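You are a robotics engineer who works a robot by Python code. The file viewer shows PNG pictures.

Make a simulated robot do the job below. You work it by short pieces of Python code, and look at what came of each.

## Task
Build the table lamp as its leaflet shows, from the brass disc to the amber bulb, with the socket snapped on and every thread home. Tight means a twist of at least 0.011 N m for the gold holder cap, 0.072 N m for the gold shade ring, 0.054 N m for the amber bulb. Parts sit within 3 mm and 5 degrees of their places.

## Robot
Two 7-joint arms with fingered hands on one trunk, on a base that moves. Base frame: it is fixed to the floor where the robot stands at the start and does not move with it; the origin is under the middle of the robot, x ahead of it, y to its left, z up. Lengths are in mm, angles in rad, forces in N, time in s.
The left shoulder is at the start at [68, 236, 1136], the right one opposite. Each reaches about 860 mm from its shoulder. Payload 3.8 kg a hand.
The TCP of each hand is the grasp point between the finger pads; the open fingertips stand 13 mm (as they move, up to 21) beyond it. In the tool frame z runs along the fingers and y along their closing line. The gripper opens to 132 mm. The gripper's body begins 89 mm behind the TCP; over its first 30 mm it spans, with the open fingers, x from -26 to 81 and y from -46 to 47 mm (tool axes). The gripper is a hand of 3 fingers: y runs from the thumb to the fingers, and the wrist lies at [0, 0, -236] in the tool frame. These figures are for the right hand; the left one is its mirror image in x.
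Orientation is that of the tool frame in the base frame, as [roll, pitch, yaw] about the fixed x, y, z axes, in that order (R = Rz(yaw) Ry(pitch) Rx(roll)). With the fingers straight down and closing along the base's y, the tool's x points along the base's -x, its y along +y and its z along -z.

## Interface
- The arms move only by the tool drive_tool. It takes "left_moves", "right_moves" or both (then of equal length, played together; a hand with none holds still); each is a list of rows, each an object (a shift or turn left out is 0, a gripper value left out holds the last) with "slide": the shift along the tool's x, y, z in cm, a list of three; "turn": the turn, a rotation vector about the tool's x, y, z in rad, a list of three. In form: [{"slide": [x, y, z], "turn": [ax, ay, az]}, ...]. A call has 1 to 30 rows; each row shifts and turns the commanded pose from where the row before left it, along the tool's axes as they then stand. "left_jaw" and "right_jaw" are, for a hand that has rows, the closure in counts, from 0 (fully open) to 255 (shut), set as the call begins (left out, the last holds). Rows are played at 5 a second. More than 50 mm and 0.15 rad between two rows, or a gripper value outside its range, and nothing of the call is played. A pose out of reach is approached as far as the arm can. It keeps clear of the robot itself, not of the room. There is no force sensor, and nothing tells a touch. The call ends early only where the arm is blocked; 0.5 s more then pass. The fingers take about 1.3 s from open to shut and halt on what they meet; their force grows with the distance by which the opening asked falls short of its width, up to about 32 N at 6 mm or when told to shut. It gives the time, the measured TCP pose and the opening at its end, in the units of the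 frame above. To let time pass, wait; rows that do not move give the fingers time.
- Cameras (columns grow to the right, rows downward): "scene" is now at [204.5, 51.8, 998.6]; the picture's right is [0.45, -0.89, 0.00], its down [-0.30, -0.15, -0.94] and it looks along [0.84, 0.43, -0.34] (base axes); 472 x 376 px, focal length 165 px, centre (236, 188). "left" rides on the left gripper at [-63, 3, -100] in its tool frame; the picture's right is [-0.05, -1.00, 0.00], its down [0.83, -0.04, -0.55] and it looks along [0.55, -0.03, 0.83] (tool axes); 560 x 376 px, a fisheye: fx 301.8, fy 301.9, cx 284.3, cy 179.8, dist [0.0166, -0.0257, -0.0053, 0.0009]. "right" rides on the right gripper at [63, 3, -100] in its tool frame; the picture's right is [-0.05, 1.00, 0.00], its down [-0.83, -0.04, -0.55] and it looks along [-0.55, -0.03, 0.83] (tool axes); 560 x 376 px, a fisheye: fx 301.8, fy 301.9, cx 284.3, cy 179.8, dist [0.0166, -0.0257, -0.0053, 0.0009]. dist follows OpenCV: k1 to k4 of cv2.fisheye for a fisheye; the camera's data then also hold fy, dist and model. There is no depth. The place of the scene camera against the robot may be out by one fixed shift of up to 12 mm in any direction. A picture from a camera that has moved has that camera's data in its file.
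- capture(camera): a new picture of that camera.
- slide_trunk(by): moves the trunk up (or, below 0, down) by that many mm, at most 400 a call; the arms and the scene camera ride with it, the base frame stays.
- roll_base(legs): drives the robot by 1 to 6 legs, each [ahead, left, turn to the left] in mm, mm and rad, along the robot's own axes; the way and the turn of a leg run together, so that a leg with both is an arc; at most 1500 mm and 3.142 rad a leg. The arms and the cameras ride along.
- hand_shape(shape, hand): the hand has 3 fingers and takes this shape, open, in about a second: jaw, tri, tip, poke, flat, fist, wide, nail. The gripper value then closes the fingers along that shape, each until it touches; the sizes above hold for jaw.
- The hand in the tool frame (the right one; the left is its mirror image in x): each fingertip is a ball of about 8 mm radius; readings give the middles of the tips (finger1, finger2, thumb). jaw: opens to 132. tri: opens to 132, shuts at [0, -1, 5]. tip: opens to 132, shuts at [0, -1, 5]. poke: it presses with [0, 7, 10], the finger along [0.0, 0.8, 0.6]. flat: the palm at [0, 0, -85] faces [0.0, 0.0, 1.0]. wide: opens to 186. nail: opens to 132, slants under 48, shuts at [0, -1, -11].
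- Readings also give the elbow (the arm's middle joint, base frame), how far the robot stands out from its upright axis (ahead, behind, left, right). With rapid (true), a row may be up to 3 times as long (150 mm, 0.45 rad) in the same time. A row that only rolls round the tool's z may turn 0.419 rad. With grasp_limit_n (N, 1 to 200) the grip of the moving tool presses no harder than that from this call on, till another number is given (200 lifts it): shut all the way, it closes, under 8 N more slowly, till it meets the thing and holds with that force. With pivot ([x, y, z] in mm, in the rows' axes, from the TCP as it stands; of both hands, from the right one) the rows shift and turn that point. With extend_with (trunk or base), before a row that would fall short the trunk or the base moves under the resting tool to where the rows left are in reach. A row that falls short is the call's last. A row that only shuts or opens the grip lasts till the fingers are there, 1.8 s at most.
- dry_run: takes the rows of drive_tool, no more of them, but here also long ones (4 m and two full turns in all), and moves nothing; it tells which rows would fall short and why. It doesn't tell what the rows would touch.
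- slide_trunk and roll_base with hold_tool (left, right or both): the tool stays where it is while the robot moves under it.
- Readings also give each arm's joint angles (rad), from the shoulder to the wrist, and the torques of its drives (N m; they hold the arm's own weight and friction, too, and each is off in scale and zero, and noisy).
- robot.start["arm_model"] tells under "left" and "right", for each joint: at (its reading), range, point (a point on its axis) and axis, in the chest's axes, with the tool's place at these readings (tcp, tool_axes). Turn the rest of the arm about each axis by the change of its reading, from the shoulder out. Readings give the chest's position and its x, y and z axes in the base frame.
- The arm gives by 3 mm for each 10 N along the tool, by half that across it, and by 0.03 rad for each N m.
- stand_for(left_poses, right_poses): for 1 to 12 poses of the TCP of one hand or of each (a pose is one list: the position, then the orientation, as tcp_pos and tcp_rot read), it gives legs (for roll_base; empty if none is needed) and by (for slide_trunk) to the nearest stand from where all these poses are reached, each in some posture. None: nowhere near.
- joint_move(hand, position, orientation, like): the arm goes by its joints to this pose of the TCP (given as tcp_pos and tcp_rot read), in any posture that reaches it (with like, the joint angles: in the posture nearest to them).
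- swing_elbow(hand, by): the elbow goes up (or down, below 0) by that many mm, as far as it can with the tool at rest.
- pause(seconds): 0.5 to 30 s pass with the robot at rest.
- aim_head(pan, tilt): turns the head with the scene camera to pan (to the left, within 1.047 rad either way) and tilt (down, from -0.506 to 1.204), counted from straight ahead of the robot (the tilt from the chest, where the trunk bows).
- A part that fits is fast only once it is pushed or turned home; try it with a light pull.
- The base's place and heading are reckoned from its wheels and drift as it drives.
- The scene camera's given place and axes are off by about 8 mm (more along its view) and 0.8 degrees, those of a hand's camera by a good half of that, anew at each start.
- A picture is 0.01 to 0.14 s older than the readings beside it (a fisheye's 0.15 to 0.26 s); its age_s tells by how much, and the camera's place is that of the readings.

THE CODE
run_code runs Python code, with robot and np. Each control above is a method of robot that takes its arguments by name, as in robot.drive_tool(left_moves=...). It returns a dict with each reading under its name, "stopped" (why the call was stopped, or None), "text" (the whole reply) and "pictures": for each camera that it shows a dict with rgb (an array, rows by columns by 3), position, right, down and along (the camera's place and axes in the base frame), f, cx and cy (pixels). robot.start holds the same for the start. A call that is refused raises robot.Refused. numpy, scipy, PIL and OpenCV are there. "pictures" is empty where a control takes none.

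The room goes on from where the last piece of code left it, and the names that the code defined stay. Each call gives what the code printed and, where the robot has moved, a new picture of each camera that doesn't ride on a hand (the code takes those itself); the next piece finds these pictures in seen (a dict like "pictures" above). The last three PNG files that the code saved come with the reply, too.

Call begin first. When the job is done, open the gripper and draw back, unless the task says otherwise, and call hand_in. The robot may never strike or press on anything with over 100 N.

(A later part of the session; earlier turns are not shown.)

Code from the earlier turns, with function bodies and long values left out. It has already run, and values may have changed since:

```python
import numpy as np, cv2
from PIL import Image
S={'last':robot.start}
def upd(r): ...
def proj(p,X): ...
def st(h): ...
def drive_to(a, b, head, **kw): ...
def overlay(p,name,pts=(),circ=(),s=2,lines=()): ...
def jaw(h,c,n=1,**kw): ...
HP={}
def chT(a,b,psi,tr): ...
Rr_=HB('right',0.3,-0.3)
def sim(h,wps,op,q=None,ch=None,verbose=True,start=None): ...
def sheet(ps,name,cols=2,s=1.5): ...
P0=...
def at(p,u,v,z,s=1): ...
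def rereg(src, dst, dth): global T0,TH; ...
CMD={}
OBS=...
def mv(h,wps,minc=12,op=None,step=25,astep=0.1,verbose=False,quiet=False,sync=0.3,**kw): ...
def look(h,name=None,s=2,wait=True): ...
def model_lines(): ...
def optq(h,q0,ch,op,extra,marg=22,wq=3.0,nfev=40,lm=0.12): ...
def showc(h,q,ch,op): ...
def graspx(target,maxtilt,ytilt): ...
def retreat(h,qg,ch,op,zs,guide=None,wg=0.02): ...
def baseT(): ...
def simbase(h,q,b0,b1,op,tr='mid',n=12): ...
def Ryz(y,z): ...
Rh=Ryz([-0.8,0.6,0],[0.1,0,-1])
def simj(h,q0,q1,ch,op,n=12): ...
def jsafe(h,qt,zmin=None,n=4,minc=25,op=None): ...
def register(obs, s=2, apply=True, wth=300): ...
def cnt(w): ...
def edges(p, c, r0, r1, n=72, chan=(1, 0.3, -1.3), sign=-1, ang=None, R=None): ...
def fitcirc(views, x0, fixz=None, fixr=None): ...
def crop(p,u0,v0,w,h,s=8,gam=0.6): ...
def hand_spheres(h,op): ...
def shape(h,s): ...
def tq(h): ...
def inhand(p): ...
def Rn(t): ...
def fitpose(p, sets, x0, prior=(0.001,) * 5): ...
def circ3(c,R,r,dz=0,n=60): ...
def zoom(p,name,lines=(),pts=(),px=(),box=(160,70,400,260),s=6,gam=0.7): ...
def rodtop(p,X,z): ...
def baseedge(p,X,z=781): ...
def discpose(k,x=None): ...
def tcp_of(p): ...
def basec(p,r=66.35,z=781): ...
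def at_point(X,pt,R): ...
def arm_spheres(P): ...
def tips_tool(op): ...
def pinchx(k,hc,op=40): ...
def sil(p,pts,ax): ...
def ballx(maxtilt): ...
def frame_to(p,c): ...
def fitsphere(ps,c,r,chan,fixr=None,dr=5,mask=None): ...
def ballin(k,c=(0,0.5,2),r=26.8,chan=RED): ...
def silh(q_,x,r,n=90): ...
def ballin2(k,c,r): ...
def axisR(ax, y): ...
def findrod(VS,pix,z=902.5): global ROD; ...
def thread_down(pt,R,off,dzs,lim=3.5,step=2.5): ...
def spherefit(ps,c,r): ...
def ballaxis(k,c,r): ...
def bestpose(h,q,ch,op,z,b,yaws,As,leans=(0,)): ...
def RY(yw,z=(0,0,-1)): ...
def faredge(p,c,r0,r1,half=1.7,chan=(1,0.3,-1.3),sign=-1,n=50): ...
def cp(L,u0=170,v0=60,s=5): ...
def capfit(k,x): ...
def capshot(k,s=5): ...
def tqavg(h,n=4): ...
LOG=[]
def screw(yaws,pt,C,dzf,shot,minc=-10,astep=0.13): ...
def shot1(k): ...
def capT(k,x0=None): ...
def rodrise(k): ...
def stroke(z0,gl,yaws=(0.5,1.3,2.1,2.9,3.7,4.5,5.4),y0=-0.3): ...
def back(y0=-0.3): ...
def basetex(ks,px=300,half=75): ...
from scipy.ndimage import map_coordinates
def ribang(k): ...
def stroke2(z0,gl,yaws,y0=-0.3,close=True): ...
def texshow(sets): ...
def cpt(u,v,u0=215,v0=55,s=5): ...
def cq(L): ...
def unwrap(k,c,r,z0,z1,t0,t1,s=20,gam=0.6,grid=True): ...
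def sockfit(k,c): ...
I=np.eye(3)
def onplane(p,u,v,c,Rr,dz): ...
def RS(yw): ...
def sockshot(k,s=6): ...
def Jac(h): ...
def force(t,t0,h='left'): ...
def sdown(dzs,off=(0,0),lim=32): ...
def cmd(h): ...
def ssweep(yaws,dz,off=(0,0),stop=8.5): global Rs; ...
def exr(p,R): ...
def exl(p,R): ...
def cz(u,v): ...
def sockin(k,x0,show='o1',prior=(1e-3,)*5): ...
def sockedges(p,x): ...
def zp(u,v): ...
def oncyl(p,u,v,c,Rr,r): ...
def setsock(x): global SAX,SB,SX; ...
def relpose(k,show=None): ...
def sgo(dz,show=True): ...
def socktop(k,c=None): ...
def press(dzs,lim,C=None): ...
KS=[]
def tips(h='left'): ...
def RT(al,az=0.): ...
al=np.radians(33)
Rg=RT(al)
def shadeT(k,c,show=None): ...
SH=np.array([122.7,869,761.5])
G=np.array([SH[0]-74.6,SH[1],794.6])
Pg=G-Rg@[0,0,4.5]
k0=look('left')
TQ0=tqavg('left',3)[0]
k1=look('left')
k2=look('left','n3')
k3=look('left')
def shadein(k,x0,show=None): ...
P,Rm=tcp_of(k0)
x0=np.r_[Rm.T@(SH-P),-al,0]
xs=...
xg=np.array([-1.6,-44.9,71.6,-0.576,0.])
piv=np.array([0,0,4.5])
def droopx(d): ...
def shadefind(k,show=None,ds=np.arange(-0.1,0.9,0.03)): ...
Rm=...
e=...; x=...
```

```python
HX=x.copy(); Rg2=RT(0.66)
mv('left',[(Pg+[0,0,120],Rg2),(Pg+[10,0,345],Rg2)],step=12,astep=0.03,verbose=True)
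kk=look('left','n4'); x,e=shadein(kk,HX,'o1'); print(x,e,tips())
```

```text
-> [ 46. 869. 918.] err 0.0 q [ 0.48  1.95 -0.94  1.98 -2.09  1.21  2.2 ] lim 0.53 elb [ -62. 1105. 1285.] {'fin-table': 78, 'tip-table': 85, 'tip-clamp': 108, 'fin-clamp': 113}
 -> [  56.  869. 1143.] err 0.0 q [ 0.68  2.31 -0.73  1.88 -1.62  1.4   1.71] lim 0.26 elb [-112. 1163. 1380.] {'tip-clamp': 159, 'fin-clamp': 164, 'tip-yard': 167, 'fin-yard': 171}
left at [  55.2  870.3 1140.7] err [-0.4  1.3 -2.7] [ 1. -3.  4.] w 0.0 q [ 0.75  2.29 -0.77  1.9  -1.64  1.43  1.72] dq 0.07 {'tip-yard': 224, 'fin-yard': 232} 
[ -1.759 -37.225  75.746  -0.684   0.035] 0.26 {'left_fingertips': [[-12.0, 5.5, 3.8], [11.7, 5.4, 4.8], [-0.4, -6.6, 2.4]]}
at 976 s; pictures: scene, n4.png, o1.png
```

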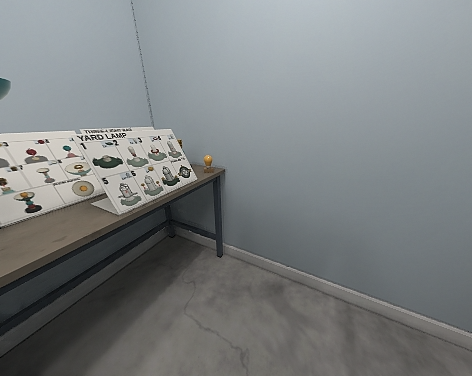

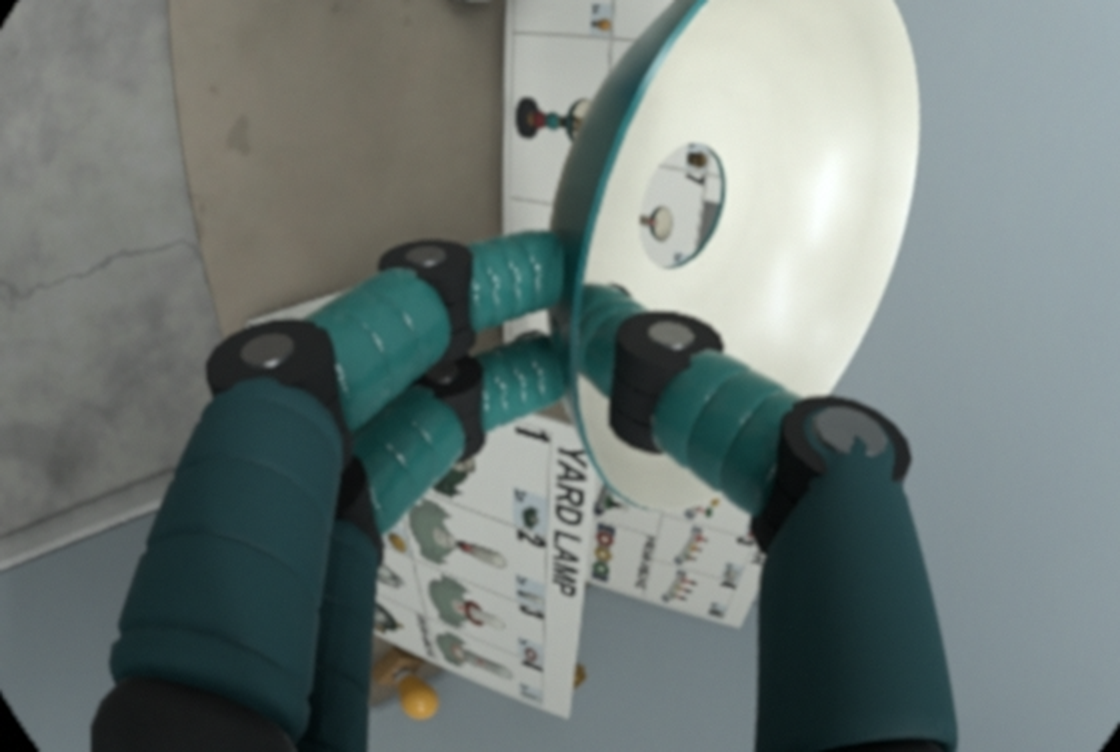

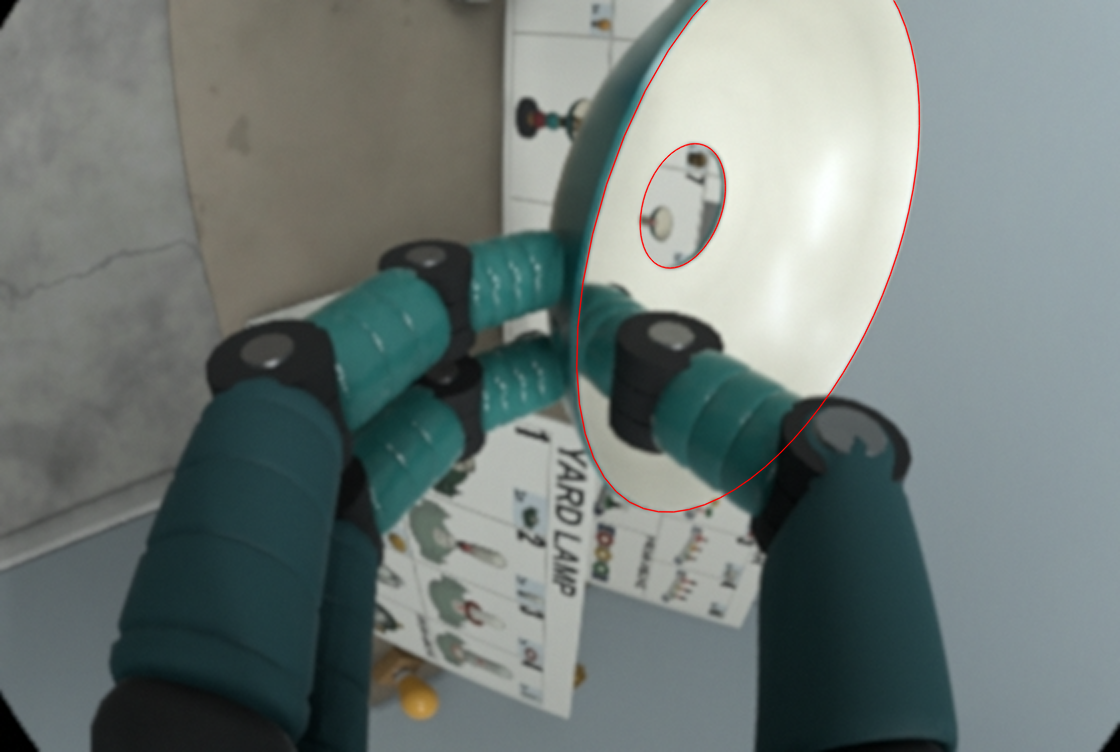

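```python
HX=x.copy()
drive_to(-560,460,-1.598); CMD.clear(); st('left')
kk=look('left','n5'); x,e=shadein(kk,HX,'o1'); print(x,e,tips())
```

```text
base tab [-559.305  458.763] head -1.598 chest [-557.192  476.341 1181.9  ] bow 0.129 out [316.0, 280.0, 694.0, 662.0] trunk [-480.0, 2.0] stop None
left tcp [ 569.9    6.6 1142. ] tab [ 105.699  173.033 1142.   ] rpy [-2.479 -0.001 -1.206] w 0.0 q [ 0.747  2.293 -0.764  1.895 -1.641  1.429  1.719] elb [ -59.  465. 1369.] stop None t 979.8
[ -1.562 -37.191  76.201  -0.685   0.035] 0.2 {'left_fingertips': [[-12.0, 5.5, 3.8], [11.7, 5.4, 4.8], [-0.4, -6.6, 2.4]]}
at 980 s; pictures: scene, n5.png, o1.png
```

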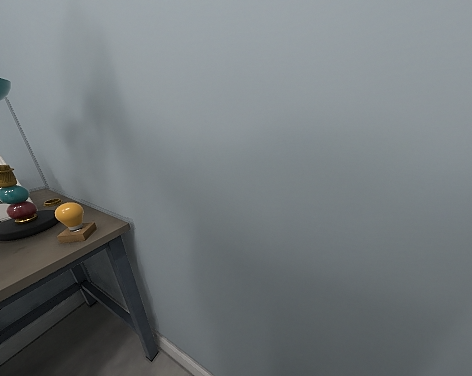

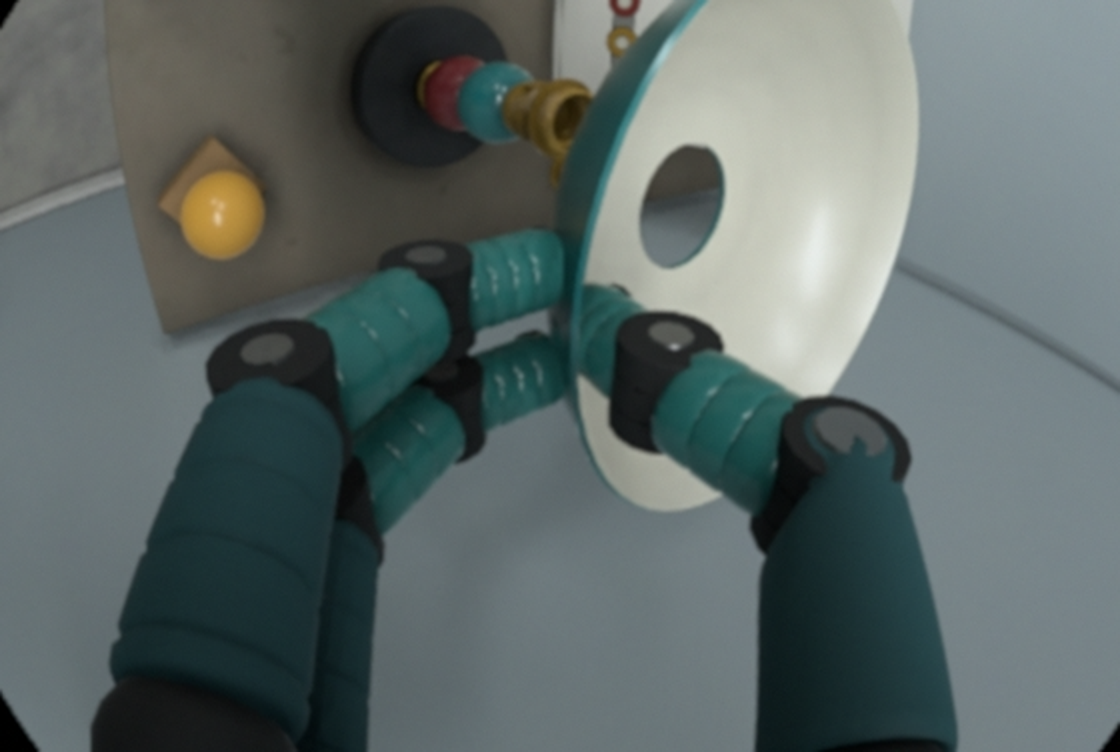

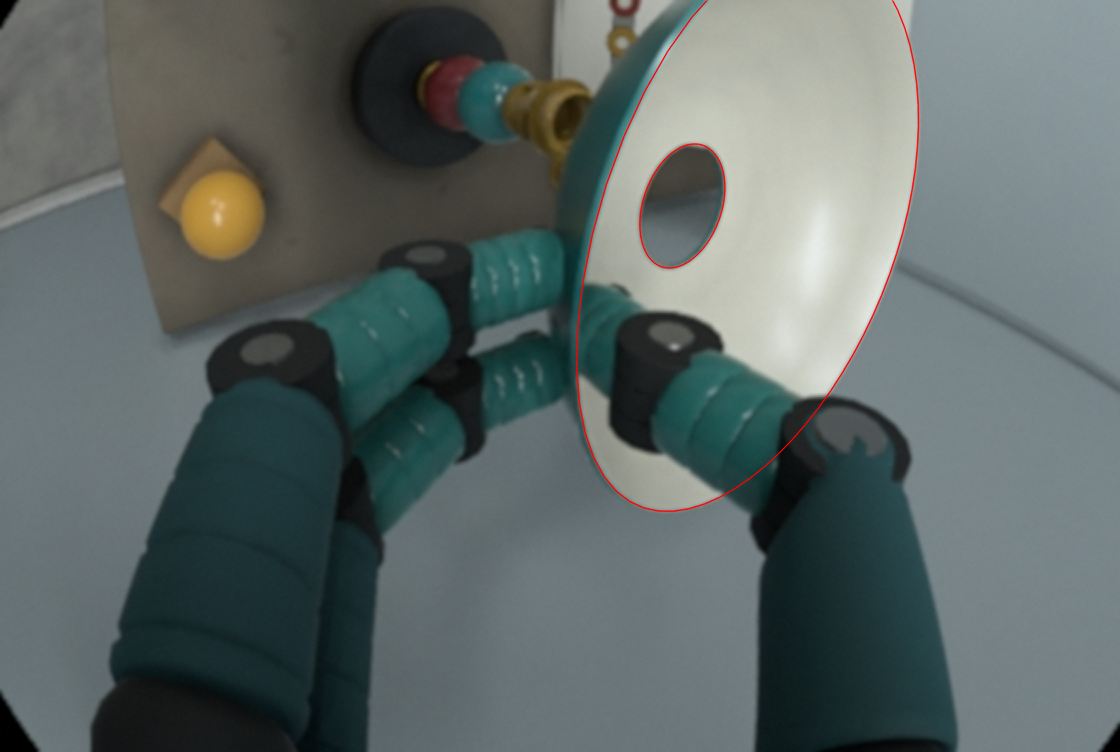

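```python
HX=x.copy()
ROD=at(kk,430,85,781,2); ROD[2]=903.5
for it in range(3):
    cb,e=basec(kk); ROD[:2]=cb[:2]
print(cb,e,at(kk,575,117,955.3,2))
def setshade(x):
    global HX,HAX,HP,Rh
    HX=np.array(x,float); HAX=Rn(HX[3:5])[:,2]; HP=HX[:3]; Rh=RY(1.57)@Rn(HX[3:5]).T
setshade(HX)
LC=np.array([ROD[0],ROD[1],955.3]); OBS['cyl']['sockl']=(ROD[0],ROD[1],25,890,956)
mv('left',[(at_point(LC+[-30,0,120],HP,Rh),Rh),(at_point(LC+[0,0,45],HP,Rh),Rh)],step=12,astep=0.03,verbose=True,sync=0.5)
kk=look('left','n6'); x,e=shadein(kk,HX); print(x,e,basec(kk))
P,Rm=tcp_of(kk); print(P+Rm@x[:3],Rm@Rn(x[3:5])[:,2])
```

```text
[252.548 167.795 781.     66.35 ] 1.33 [256.798 168.49  955.3  ]
 -> [ 146.  164. 1111.] err 0.0 q [ 0.69  2.21 -0.81  1.79 -1.73  1.37  1.69] lim 0.36 elb [ -44.  446. 1354.] {'box-wallR': 112, 'wrist-wallR': 120, 'tip-yard': 122, 'fin-yard': 126}
 -> [ 176.  164. 1036.] err 0.0 q [ 0.62  2.12 -0.94  1.74 -1.83  1.21  1.76] lim 0.45 elb [ -29.  429. 1329.] {'tip-sockl': 83, 'tip-yard': 91, 'fin-yard': 91, 'fin-sockl': 92}
left at [ 174.8  163.6 1036.3] err [-0.8 -0.6  0.6] [-2.  1. -3.] w 0.0 q [ 0.61  2.12 -0.92  1.75 -1.82  1.21  1.76] dq 0.01 {'tip-sockl': 84, 'tip-yard': 91} 
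[ -1.962 -36.817  75.967  -0.69    0.035] 0.19 (array([254.83 , 167.223, 781.   ,  66.35 ]), np.float64(1.17))
[ 250.798  168.122 1000.279] [-0.005 -0.001 -1.   ]
at 984 s; pictures: scene, n6.png
```

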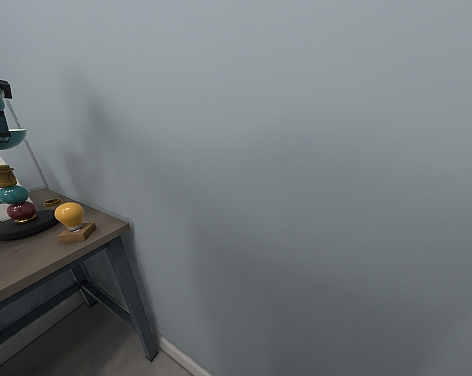

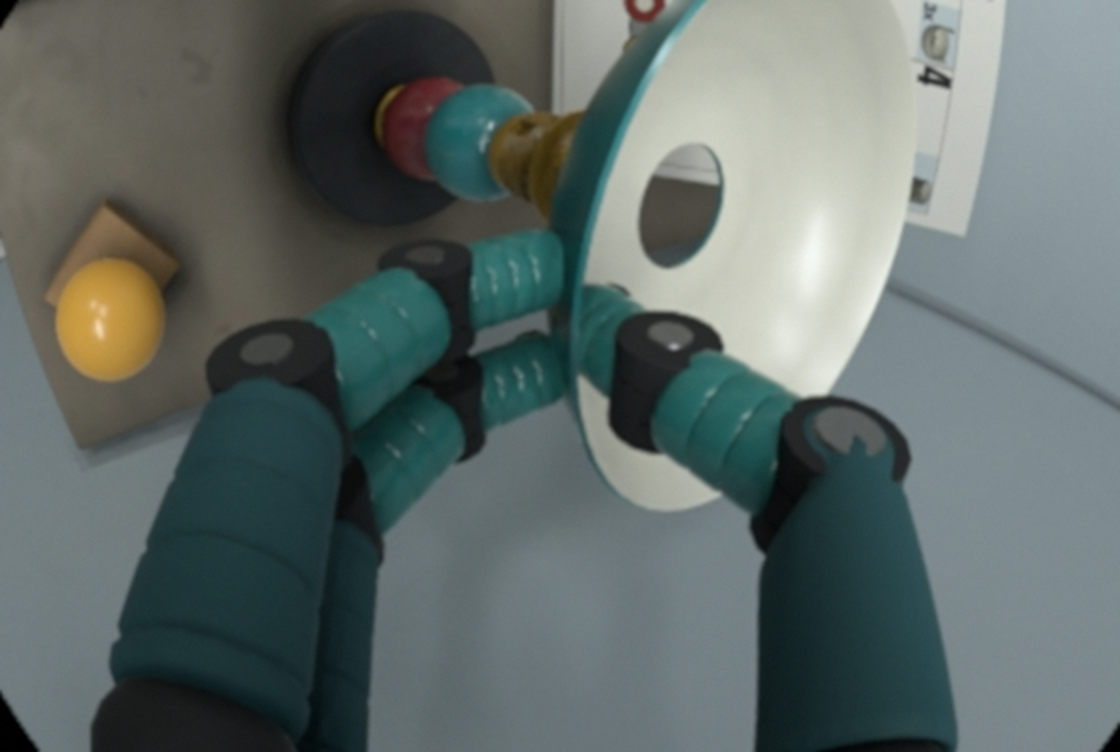

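```python
setshade(x); vs=[]
for d in [(45,0,55),(55,-25,35)]:
    mv('left',[(at_point(LC+d,HP,Rh),Rh)],step=12,astep=0.03,sync=0.4); vs.append(look('left'))
res=[]
for k in vs:
    c=np.array([256.5,168,955.3])
    for it in range(4):
        e1=edges(k,c,14,18.3 if it<2 else 17.6,n=72,chan=(1,1,-1.2),sign=1); xx,e=fitcirc([(k,e1)],[*c,16.55],fixz=955.3,fixr=16.55); c=xx[:3]
    print(c,e); res.append((k,e1,c))
print(fitcirc([(k,e1) for k,e1,c in res],[*c,16.55]))
ims=[]
for k,e1,c in res:
    uv=proj(k,c)[0].astype(int); zoom(k,'o1',lines=[circ3(c,I,16.55),circ3(c,I,24,-12.5),circ3(c,I,19,0)],px=e1[:,:2],box=(uv[0]-60,uv[1]-55,uv[0]+60,uv[1]+55),s=7); ims.append(np.array(Image.open('o1.png')))
sheet(ims,'o1',2,1)
```

```text
left at [ 219.6  162.3 1044.6] err [-1.2 -1.4 -0.8] [ 3.  0. -3.] w 0.0 q [ 0.6   2.08 -0.93  1.57 -1.79  1.16  1.61] dq 0.01 {'tip-sockl': 76, 'fin-sockl': 81} 
left at [ 230.4  140.1 1023.8] err [-0.5  1.4 -1.6] [ 2.  1. -2.] w 0.0 q [ 0.61  1.96 -0.89  1.46 -1.86  1.2   1.58] dq 0.01 {'tip-sockl': 55, 'fin-sockl': 58} 
[257.965 164.536 955.3  ] 0.21
[257.252 164.061 955.3  ] 0.15
(array([260.882, 163.017, 949.606,  16.97 ]), np.float64(0.35))
at 988 s; pictures: scene, o1.png
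```

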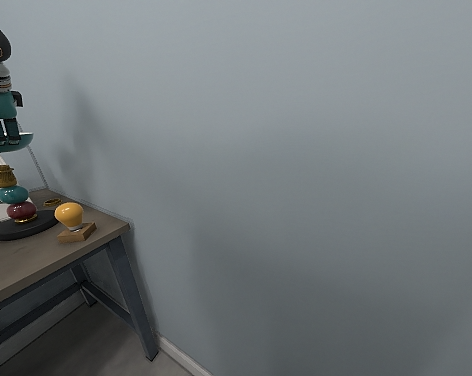

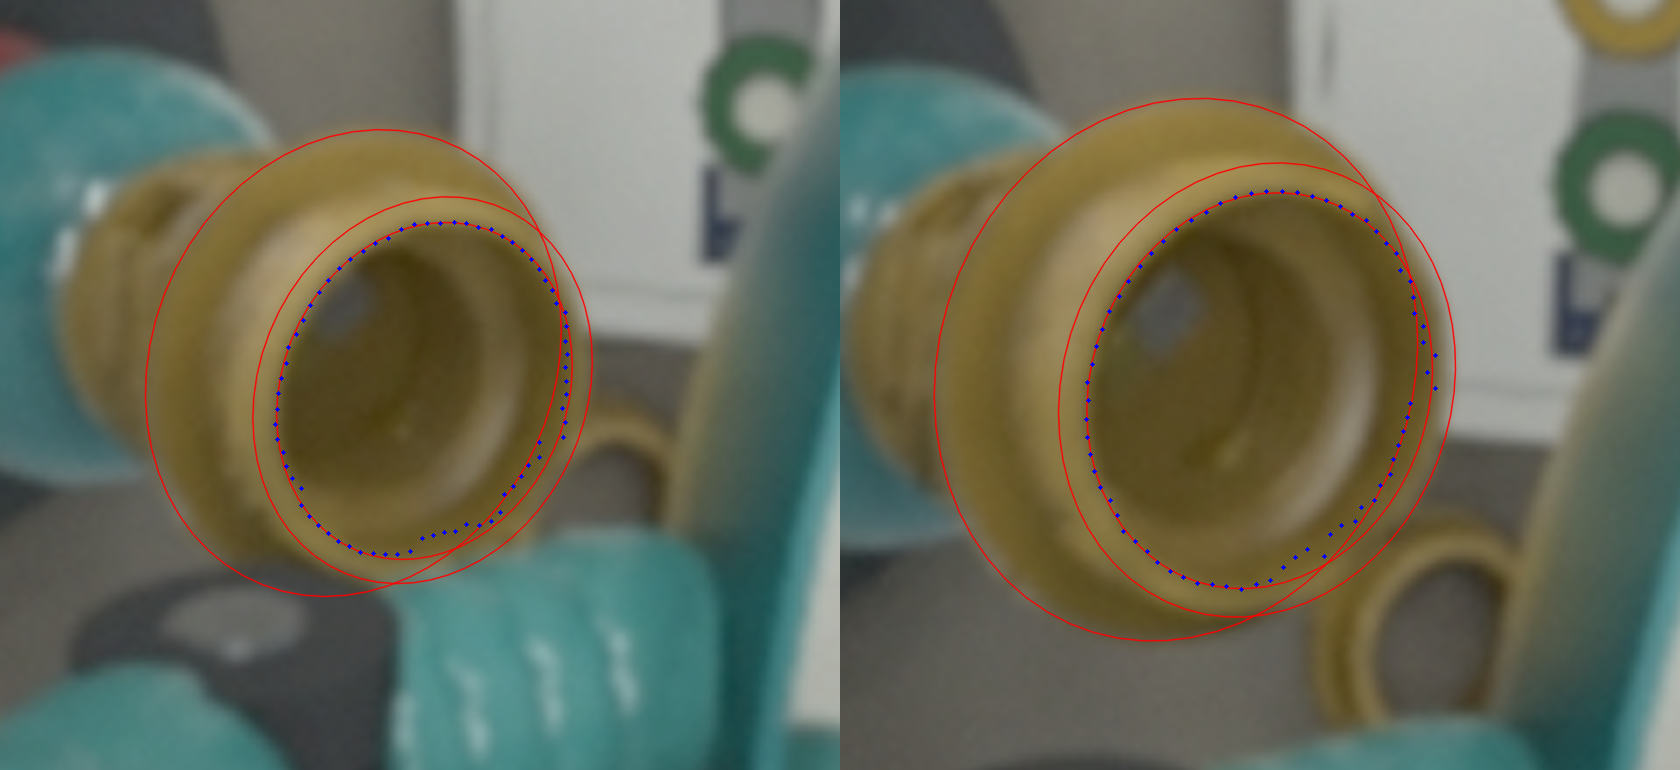

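```python
LC=np.array([257.8,164.3,955.3]); OBS['cyl']['sockl']=(257.8,164.3,25,890,956)
x,e=shadein(vs[-1],HX); setshade(x); print(x)
mv('left',[(at_point(LC+[0,0,35],HP,Rh),Rh)],step=12,astep=0.03,sync=0.4)
def hgo(dz,off=(0,0),sync=0):
    mv('left',[(at_point(LC+[off[0],off[1],dz],HP,Rh),Rh)],step=4,astep=0.03,sync=sync,quiet=True,minc=0)
    k=look('left'); LOG.append((dz,k)); x,e=shadein(k,HX); P,Rm=tcp_of(k); H=P+Rm@x[:3]; ax=Rm@Rn(x[3:5])[:,2]
    print(dz,'hole-LC',(H-LC).round(1),'tilt',ax[:2].round(3),'in hand',x.round(3),e,'F',force(tq('left'),TQ0)[:3].round(1))
    zoom(k,'o1',lines=[circ3(LC,I,16.55),circ3(LC,I,19)],box=(295,55,385,150),s=7); KS.append(np.array(Image.open('o1.png'))); return k
KS=[]; TQ0=tqavg('left',3)[0]
for dz in [20,10,5]: hgo(dz,sync=0.3)
sheet(KS,'o1',3,1)
```

```text
[ -1.703 -36.445  76.367  -0.695   0.038]
left at [ 182.4  159.4 1024. ] err [ 1.5 -0.9 -1.5] [ 2. -1.  6.] w 0.0 q [ 0.58  2.08 -0.91  1.71 -1.86  1.21  1.77] dq 0.01 {'tip-sockl': 74, 'fin-sockl': 83} 
20 hole-LC [-0.2  1.3 20.1] tilt [0.    0.001] in hand [ -1.884 -36.402  76.251  -0.695   0.039] 0.2 F [-1.1  0.5  1.1]
10 hole-LC [ 0.2 -0.5 10.2] tilt [-0.002  0.002] in hand [ -1.751 -36.41   76.435  -0.695   0.036] 0.19 F [-0.3  0.3  0.1]
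5 hole-LC [ 0.8 -1.1  5.2] tilt [-0.003  0.001] in hand [ -1.606 -36.389  76.658  -0.696   0.039] 0.17 F [-0.8  0.7  0.6]
at 995 s; pictures: scene, o1.png
```

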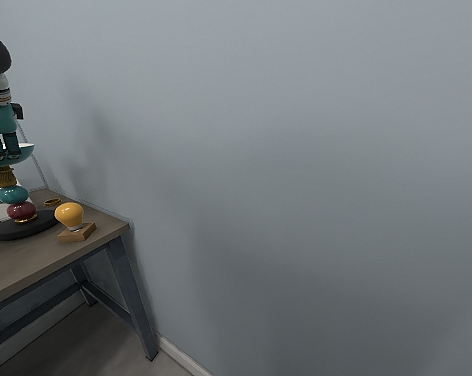

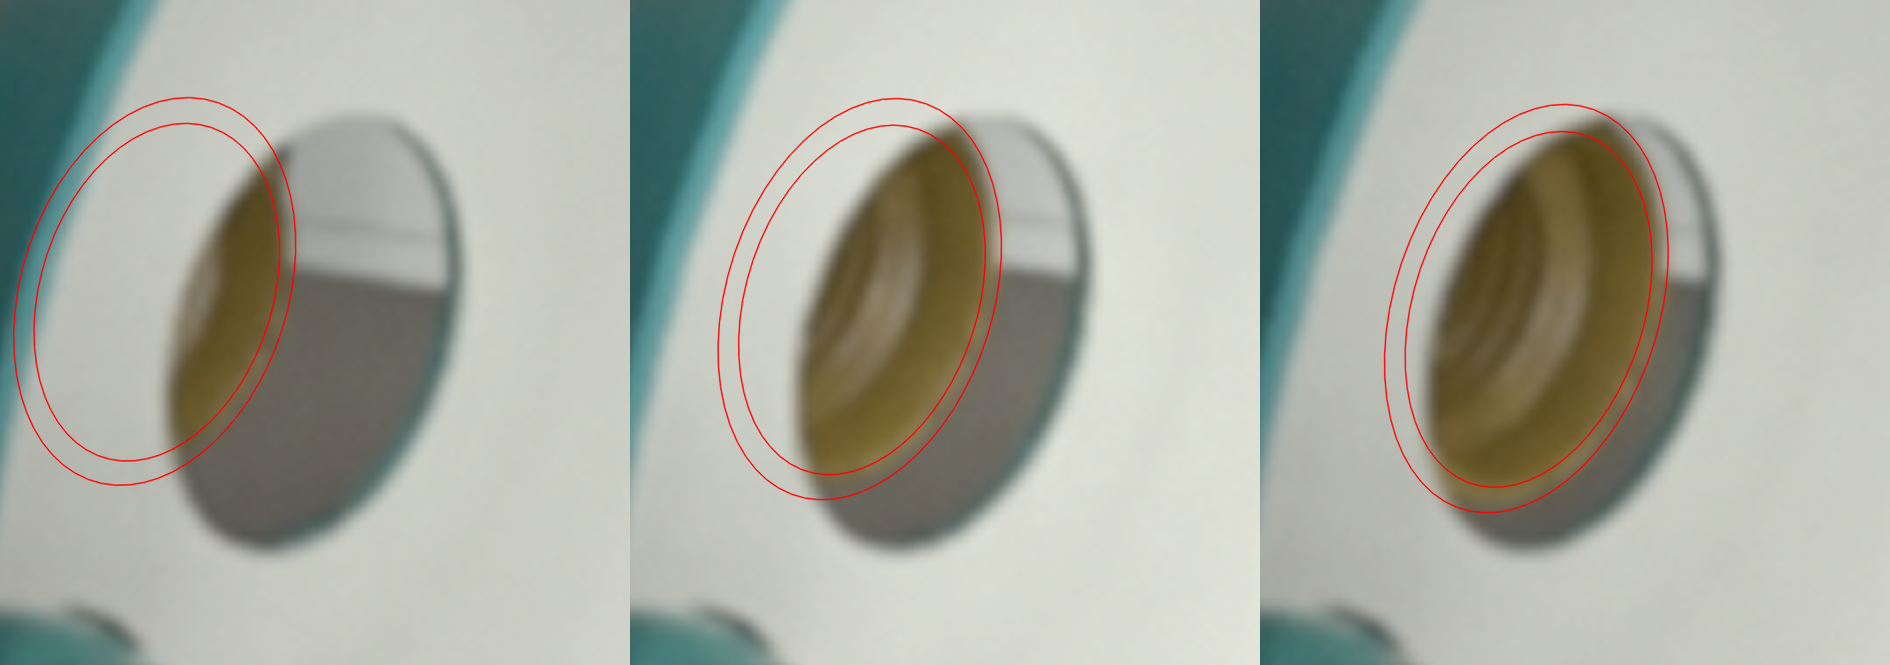

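```python
KS=[]
for dz in [2,-1,-4]: hgo(dz,off=(-0.4,0.6))
sheet(KS,'o1',3,1)
```

```text
2 hole-LC [-0.6  0.   1.9] tilt [-0.003 -0.001] in hand [ -1.733 -36.403  76.397  -0.696   0.04 ] 0.22 F [ 0.   0.2 -0.2]
-1 hole-LC [-0.4  0.2 -1.7] tilt [ 0.011 -0.005] in hand [ -0.841 -37.396  76.223  -0.682   0.045] 0.2 F [-1.5  1.4  0.7]
-4 hole-LC [ 0.5  0.8 -3.7] tilt [ 0.011 -0.003] in hand [ -1.101 -37.23   76.365  -0.685   0.043] 0.27 F [-2.4  1.1  1.8]
at 998 s; pictures: scene, o1.png
```

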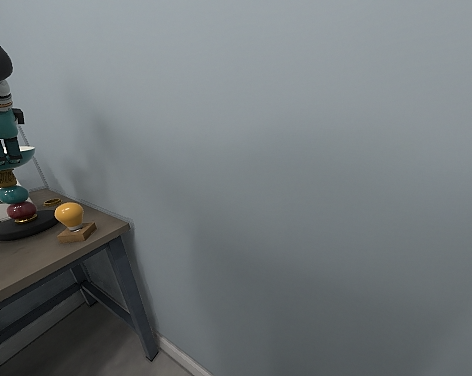

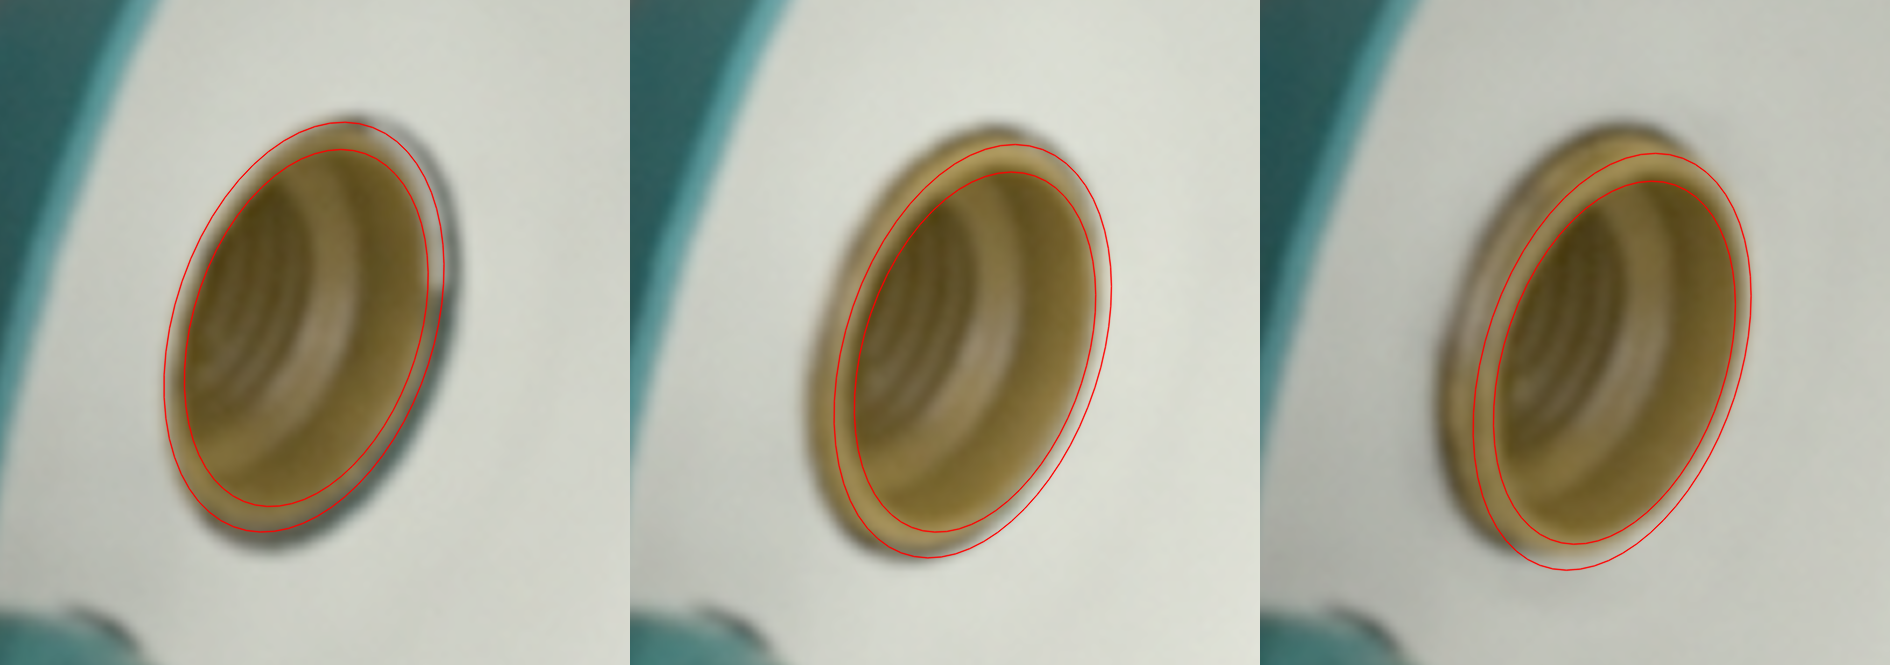

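```python
KS=[]
for dz in [-7,-10,-12]: hgo(dz,off=(-0.2,0.3))
sheet(KS,'o1',3,1)
```

```text
-7 hole-LC [ 0.6 -0.1 -6.1] tilt [ 0.004 -0.001] in hand [ -1.455 -36.799  76.26   -0.69    0.041] 0.37 F [-2.   0.8  1.4]
-10 hole-LC [ 0.4  0.4 -9.9] tilt [0.009 0.001] in hand [ -1.715 -37.209  76.047  -0.684   0.038] 0.35 F [-1.1  0.3  0.6]
-12 hole-LC [ 0.6  1.7 -9.3] tilt [ 0.033 -0.007] in hand [ -1.004 -38.76   75.296  -0.661   0.047] 0.36 F [-0.8  0.6 -0. ]
at 1001 s; pictures: scene, o1.png
```

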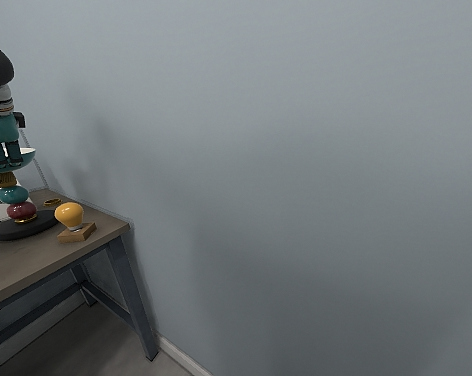

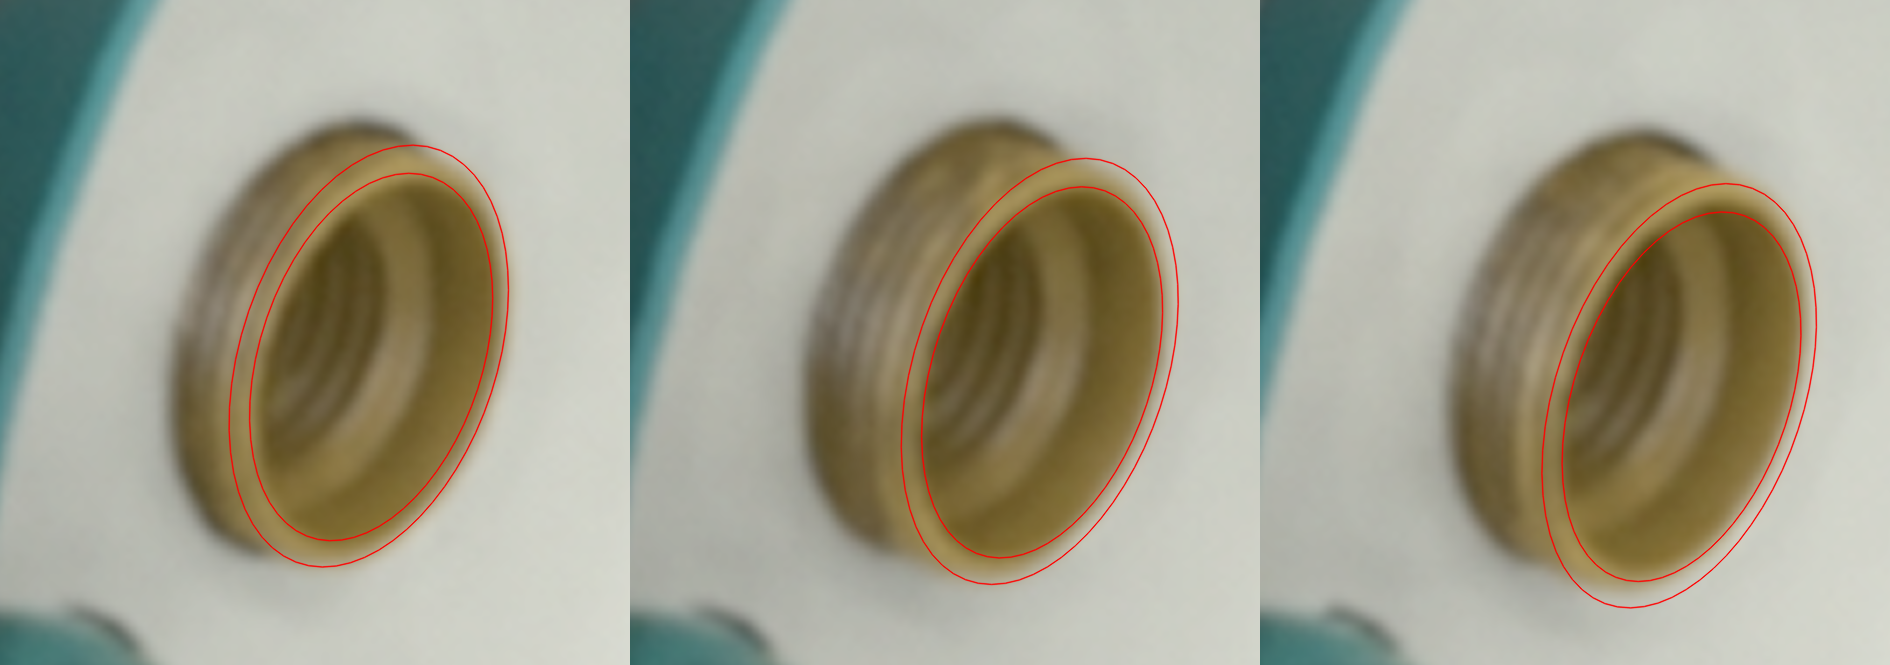

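```python
KS=[]; hgo(-10.5,off=(-0.2,0.3))
jaw('left',235,n=2,grasp_limit_n=200); jaw('left',195,n=2); print(S['last']['left_grip_width'])
k=hgo(-10.5,off=(-0.2,0.3))
P=cmd('left')[0]; mv('left',[(P-Rh@[0,0,30],Rh),(P-Rh@[0,0,70]+[0,0,10],Rh)],step=8,minc=0,sync=0.5)
k=look('left','n7'); print(shadeT(k,LC+[0,0,-10],'o2'))
```

```text
-10.5 hole-LC [ 0.7  1.2 -9.4] tilt [ 0.024 -0.01 ] in hand [ -0.956 -38.235  75.636  -0.668   0.049] 0.36 F [-1.1  1.   0.2]
30.7
-10.5 hole-LC [  1.    1.2 -10.2] tilt [-0.     0.003] in hand [ -0.954 -37.82   76.568  -0.695   0.035] 0.3 F [-1.1  0.7 -0.5]
left at [ 135.9  159.1 1045.1] err [0.  1.  1.4] [ 2. -0. -3.] w 30.7 q [ 0.6   2.14 -0.85  1.86 -1.83  1.3   1.85] dq 0.01 {'tip-yard': 107, 'box-wallR': 107} 
(array([259.123, 165.881, 944.999,  -0.001,  -0.002]), np.float64(0.32))
at 1008 s; pictures: scene, o1.png, n7.png, o2.png
```

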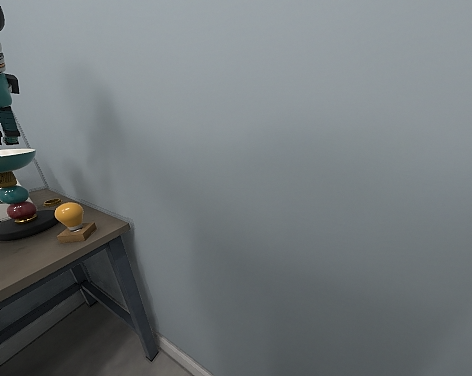

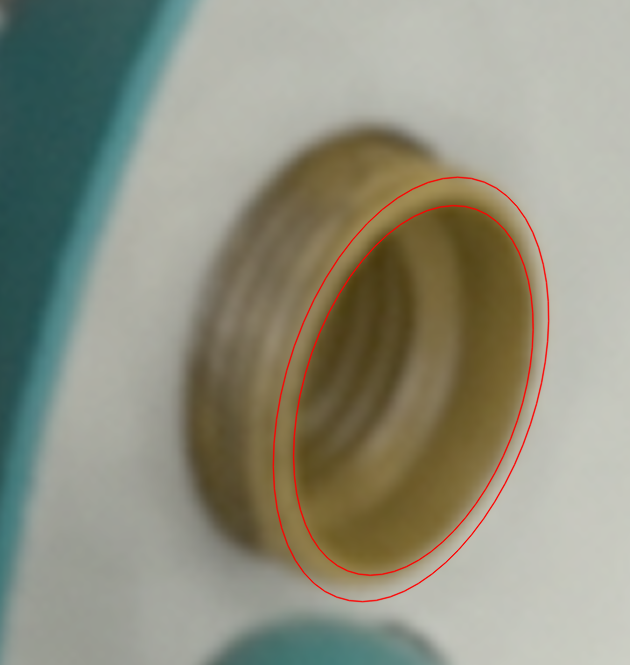

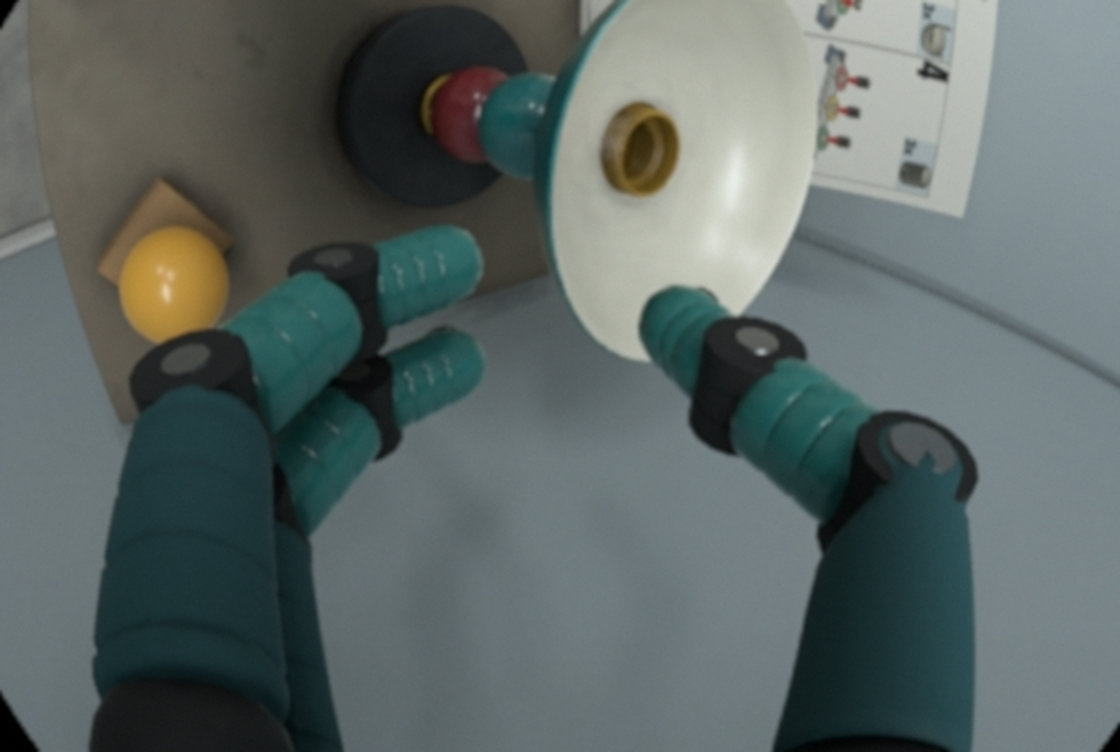

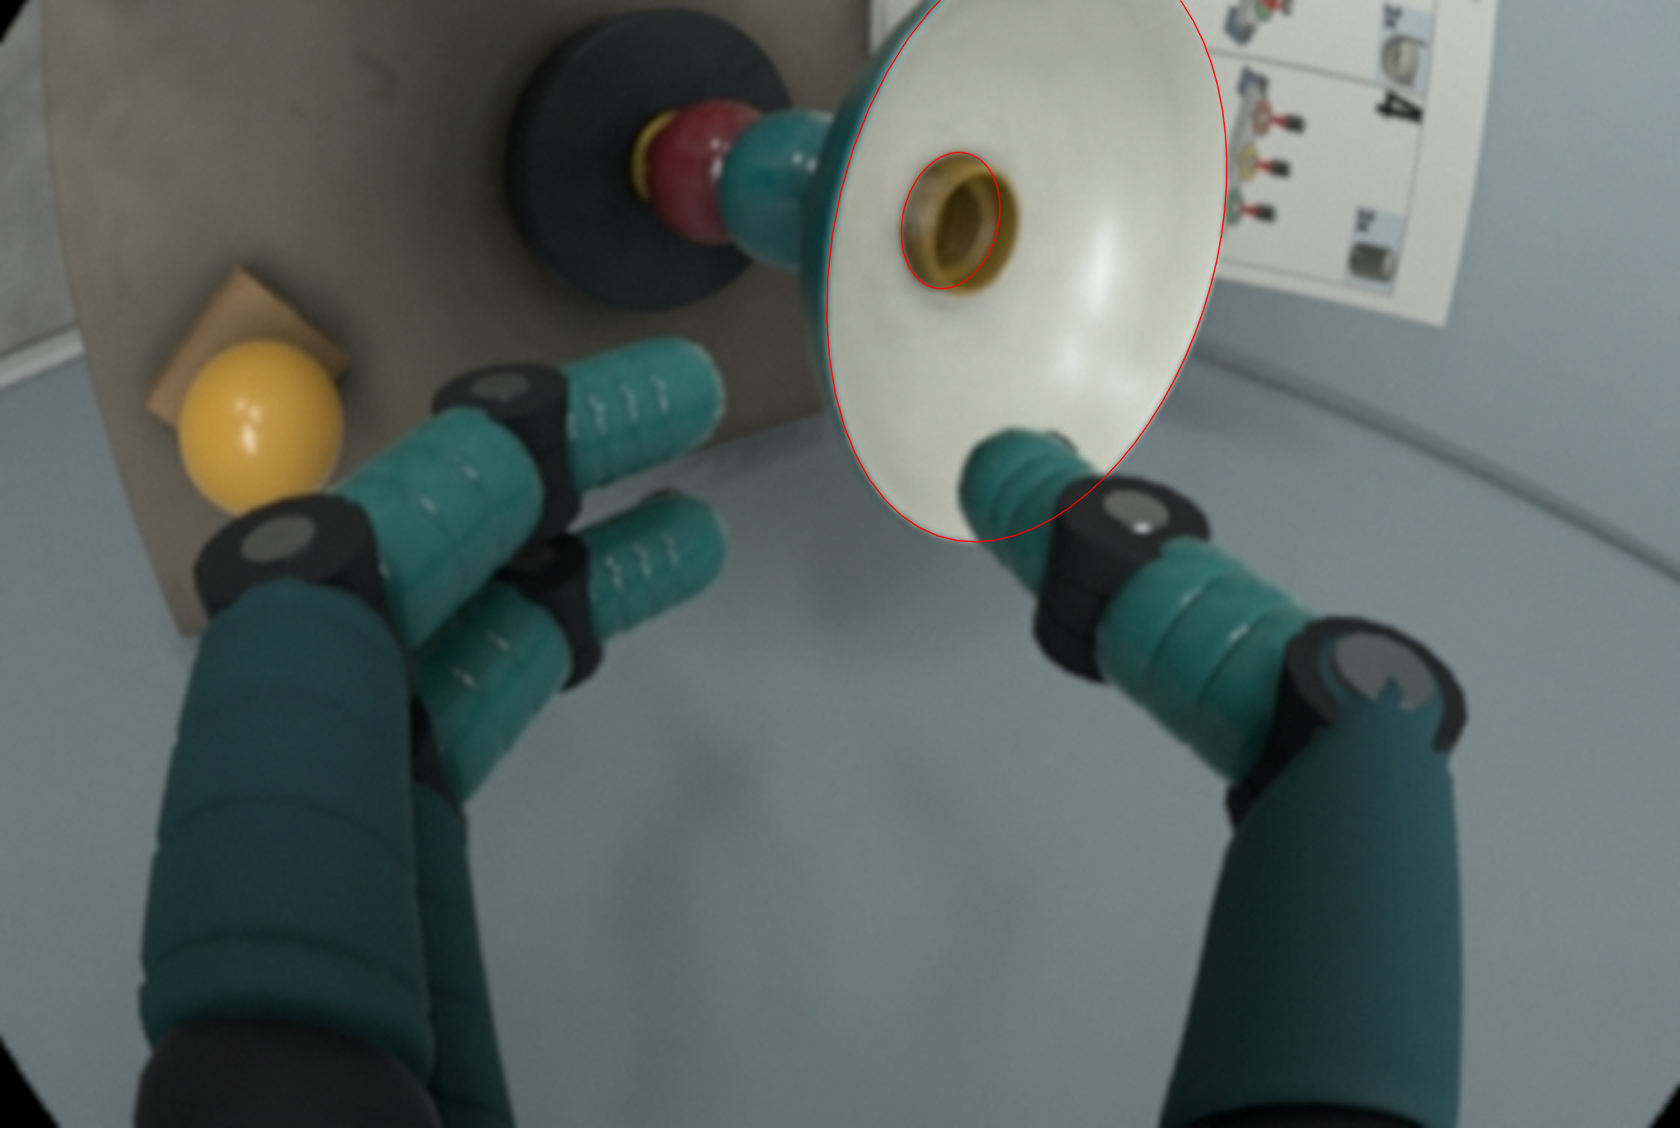

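```python
rereg(np.array([258.4,164.9]),np.array([259,158.3]),0.); CMD.clear()
OBS['cyl']['sockl']=(259,158.3,25,890,956); OBS['cyl']['shadel']=(259,158.3,82,945,990)
mv('left',[(np.array([170,160,1110.]),Rh),(np.array([230,160,1110.]),RY(1.57))],astep=0.12,verbose=True)
jaw('left',125)
Rr_=Ryz([-1,0.03,0],[0.03,-0.08,-1]); RG=np.array([415.5,58.7,760.]); Pr=RG+[0,0,12.5]
for bp in [(-289,332,-1.37),(-300,340,-1.5),(-320,320,-1.45),(-300,360,-1.6)]:
    ch=chT(*bp,'top'); print(bp)
    ok,w,q_=sim('left',[(np.array([400,110,1100.]),RY(1.57))],68,ch=ch,verbose=True)
    sim('left',[(Pr-Rr_@[0,0,200]+[-20,0,0],Rr_),(Pr-Rr_@[0,0,80],Rr_),(Pr,Rr_)],68,q=q_,ch=ch)
```

```text
-> [ 170.  160. 1110.] err 0.0 q [ 0.64  2.21 -0.82  1.72 -1.72  1.32  1.64] lim 0.35 elb [ -44.  437. 1356.] {'tip-shadel': 61, 'fin-shadel': 71, 'box-wallR': 102, 'wrist-wallR': 111}
 -> [ 230.  160. 1110.] err 5.9 q [ 1.6   1.63 -1.55  0.26 -1.35  1.78  0.58] lim 0.23 elb [ -34.  296. 1276.] {'tip-shadel': 96, 'fin-shadel': 102, 'box-wallR': 108, 'tip-yard': 114}
NOT MOVED ok False worst 61.0
Traceback (most recent call last):
  File "code217", line 3, in <module>
    mv('left',[(np.array([170,160,1110.]),Rh),(np.array([230,160,1110.]),RY(1.57))],astep=0.12,verbose=True)
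    ~~^^^^^^^^^^^^^^^^^^^^^^^^^^^^^^^^^^^^^^^^^^^^^^^^^^^^^^^^^^^^^^^^^^^^^^^^^^^^^^^^^^^^^^^^^^^^^^^^^^^^^^
  File "code48", line 39, in mv
    raise RuntimeError('unsafe')
RuntimeError: unsafe
at 1008 s; pictures: none, as the robot has not moved
```

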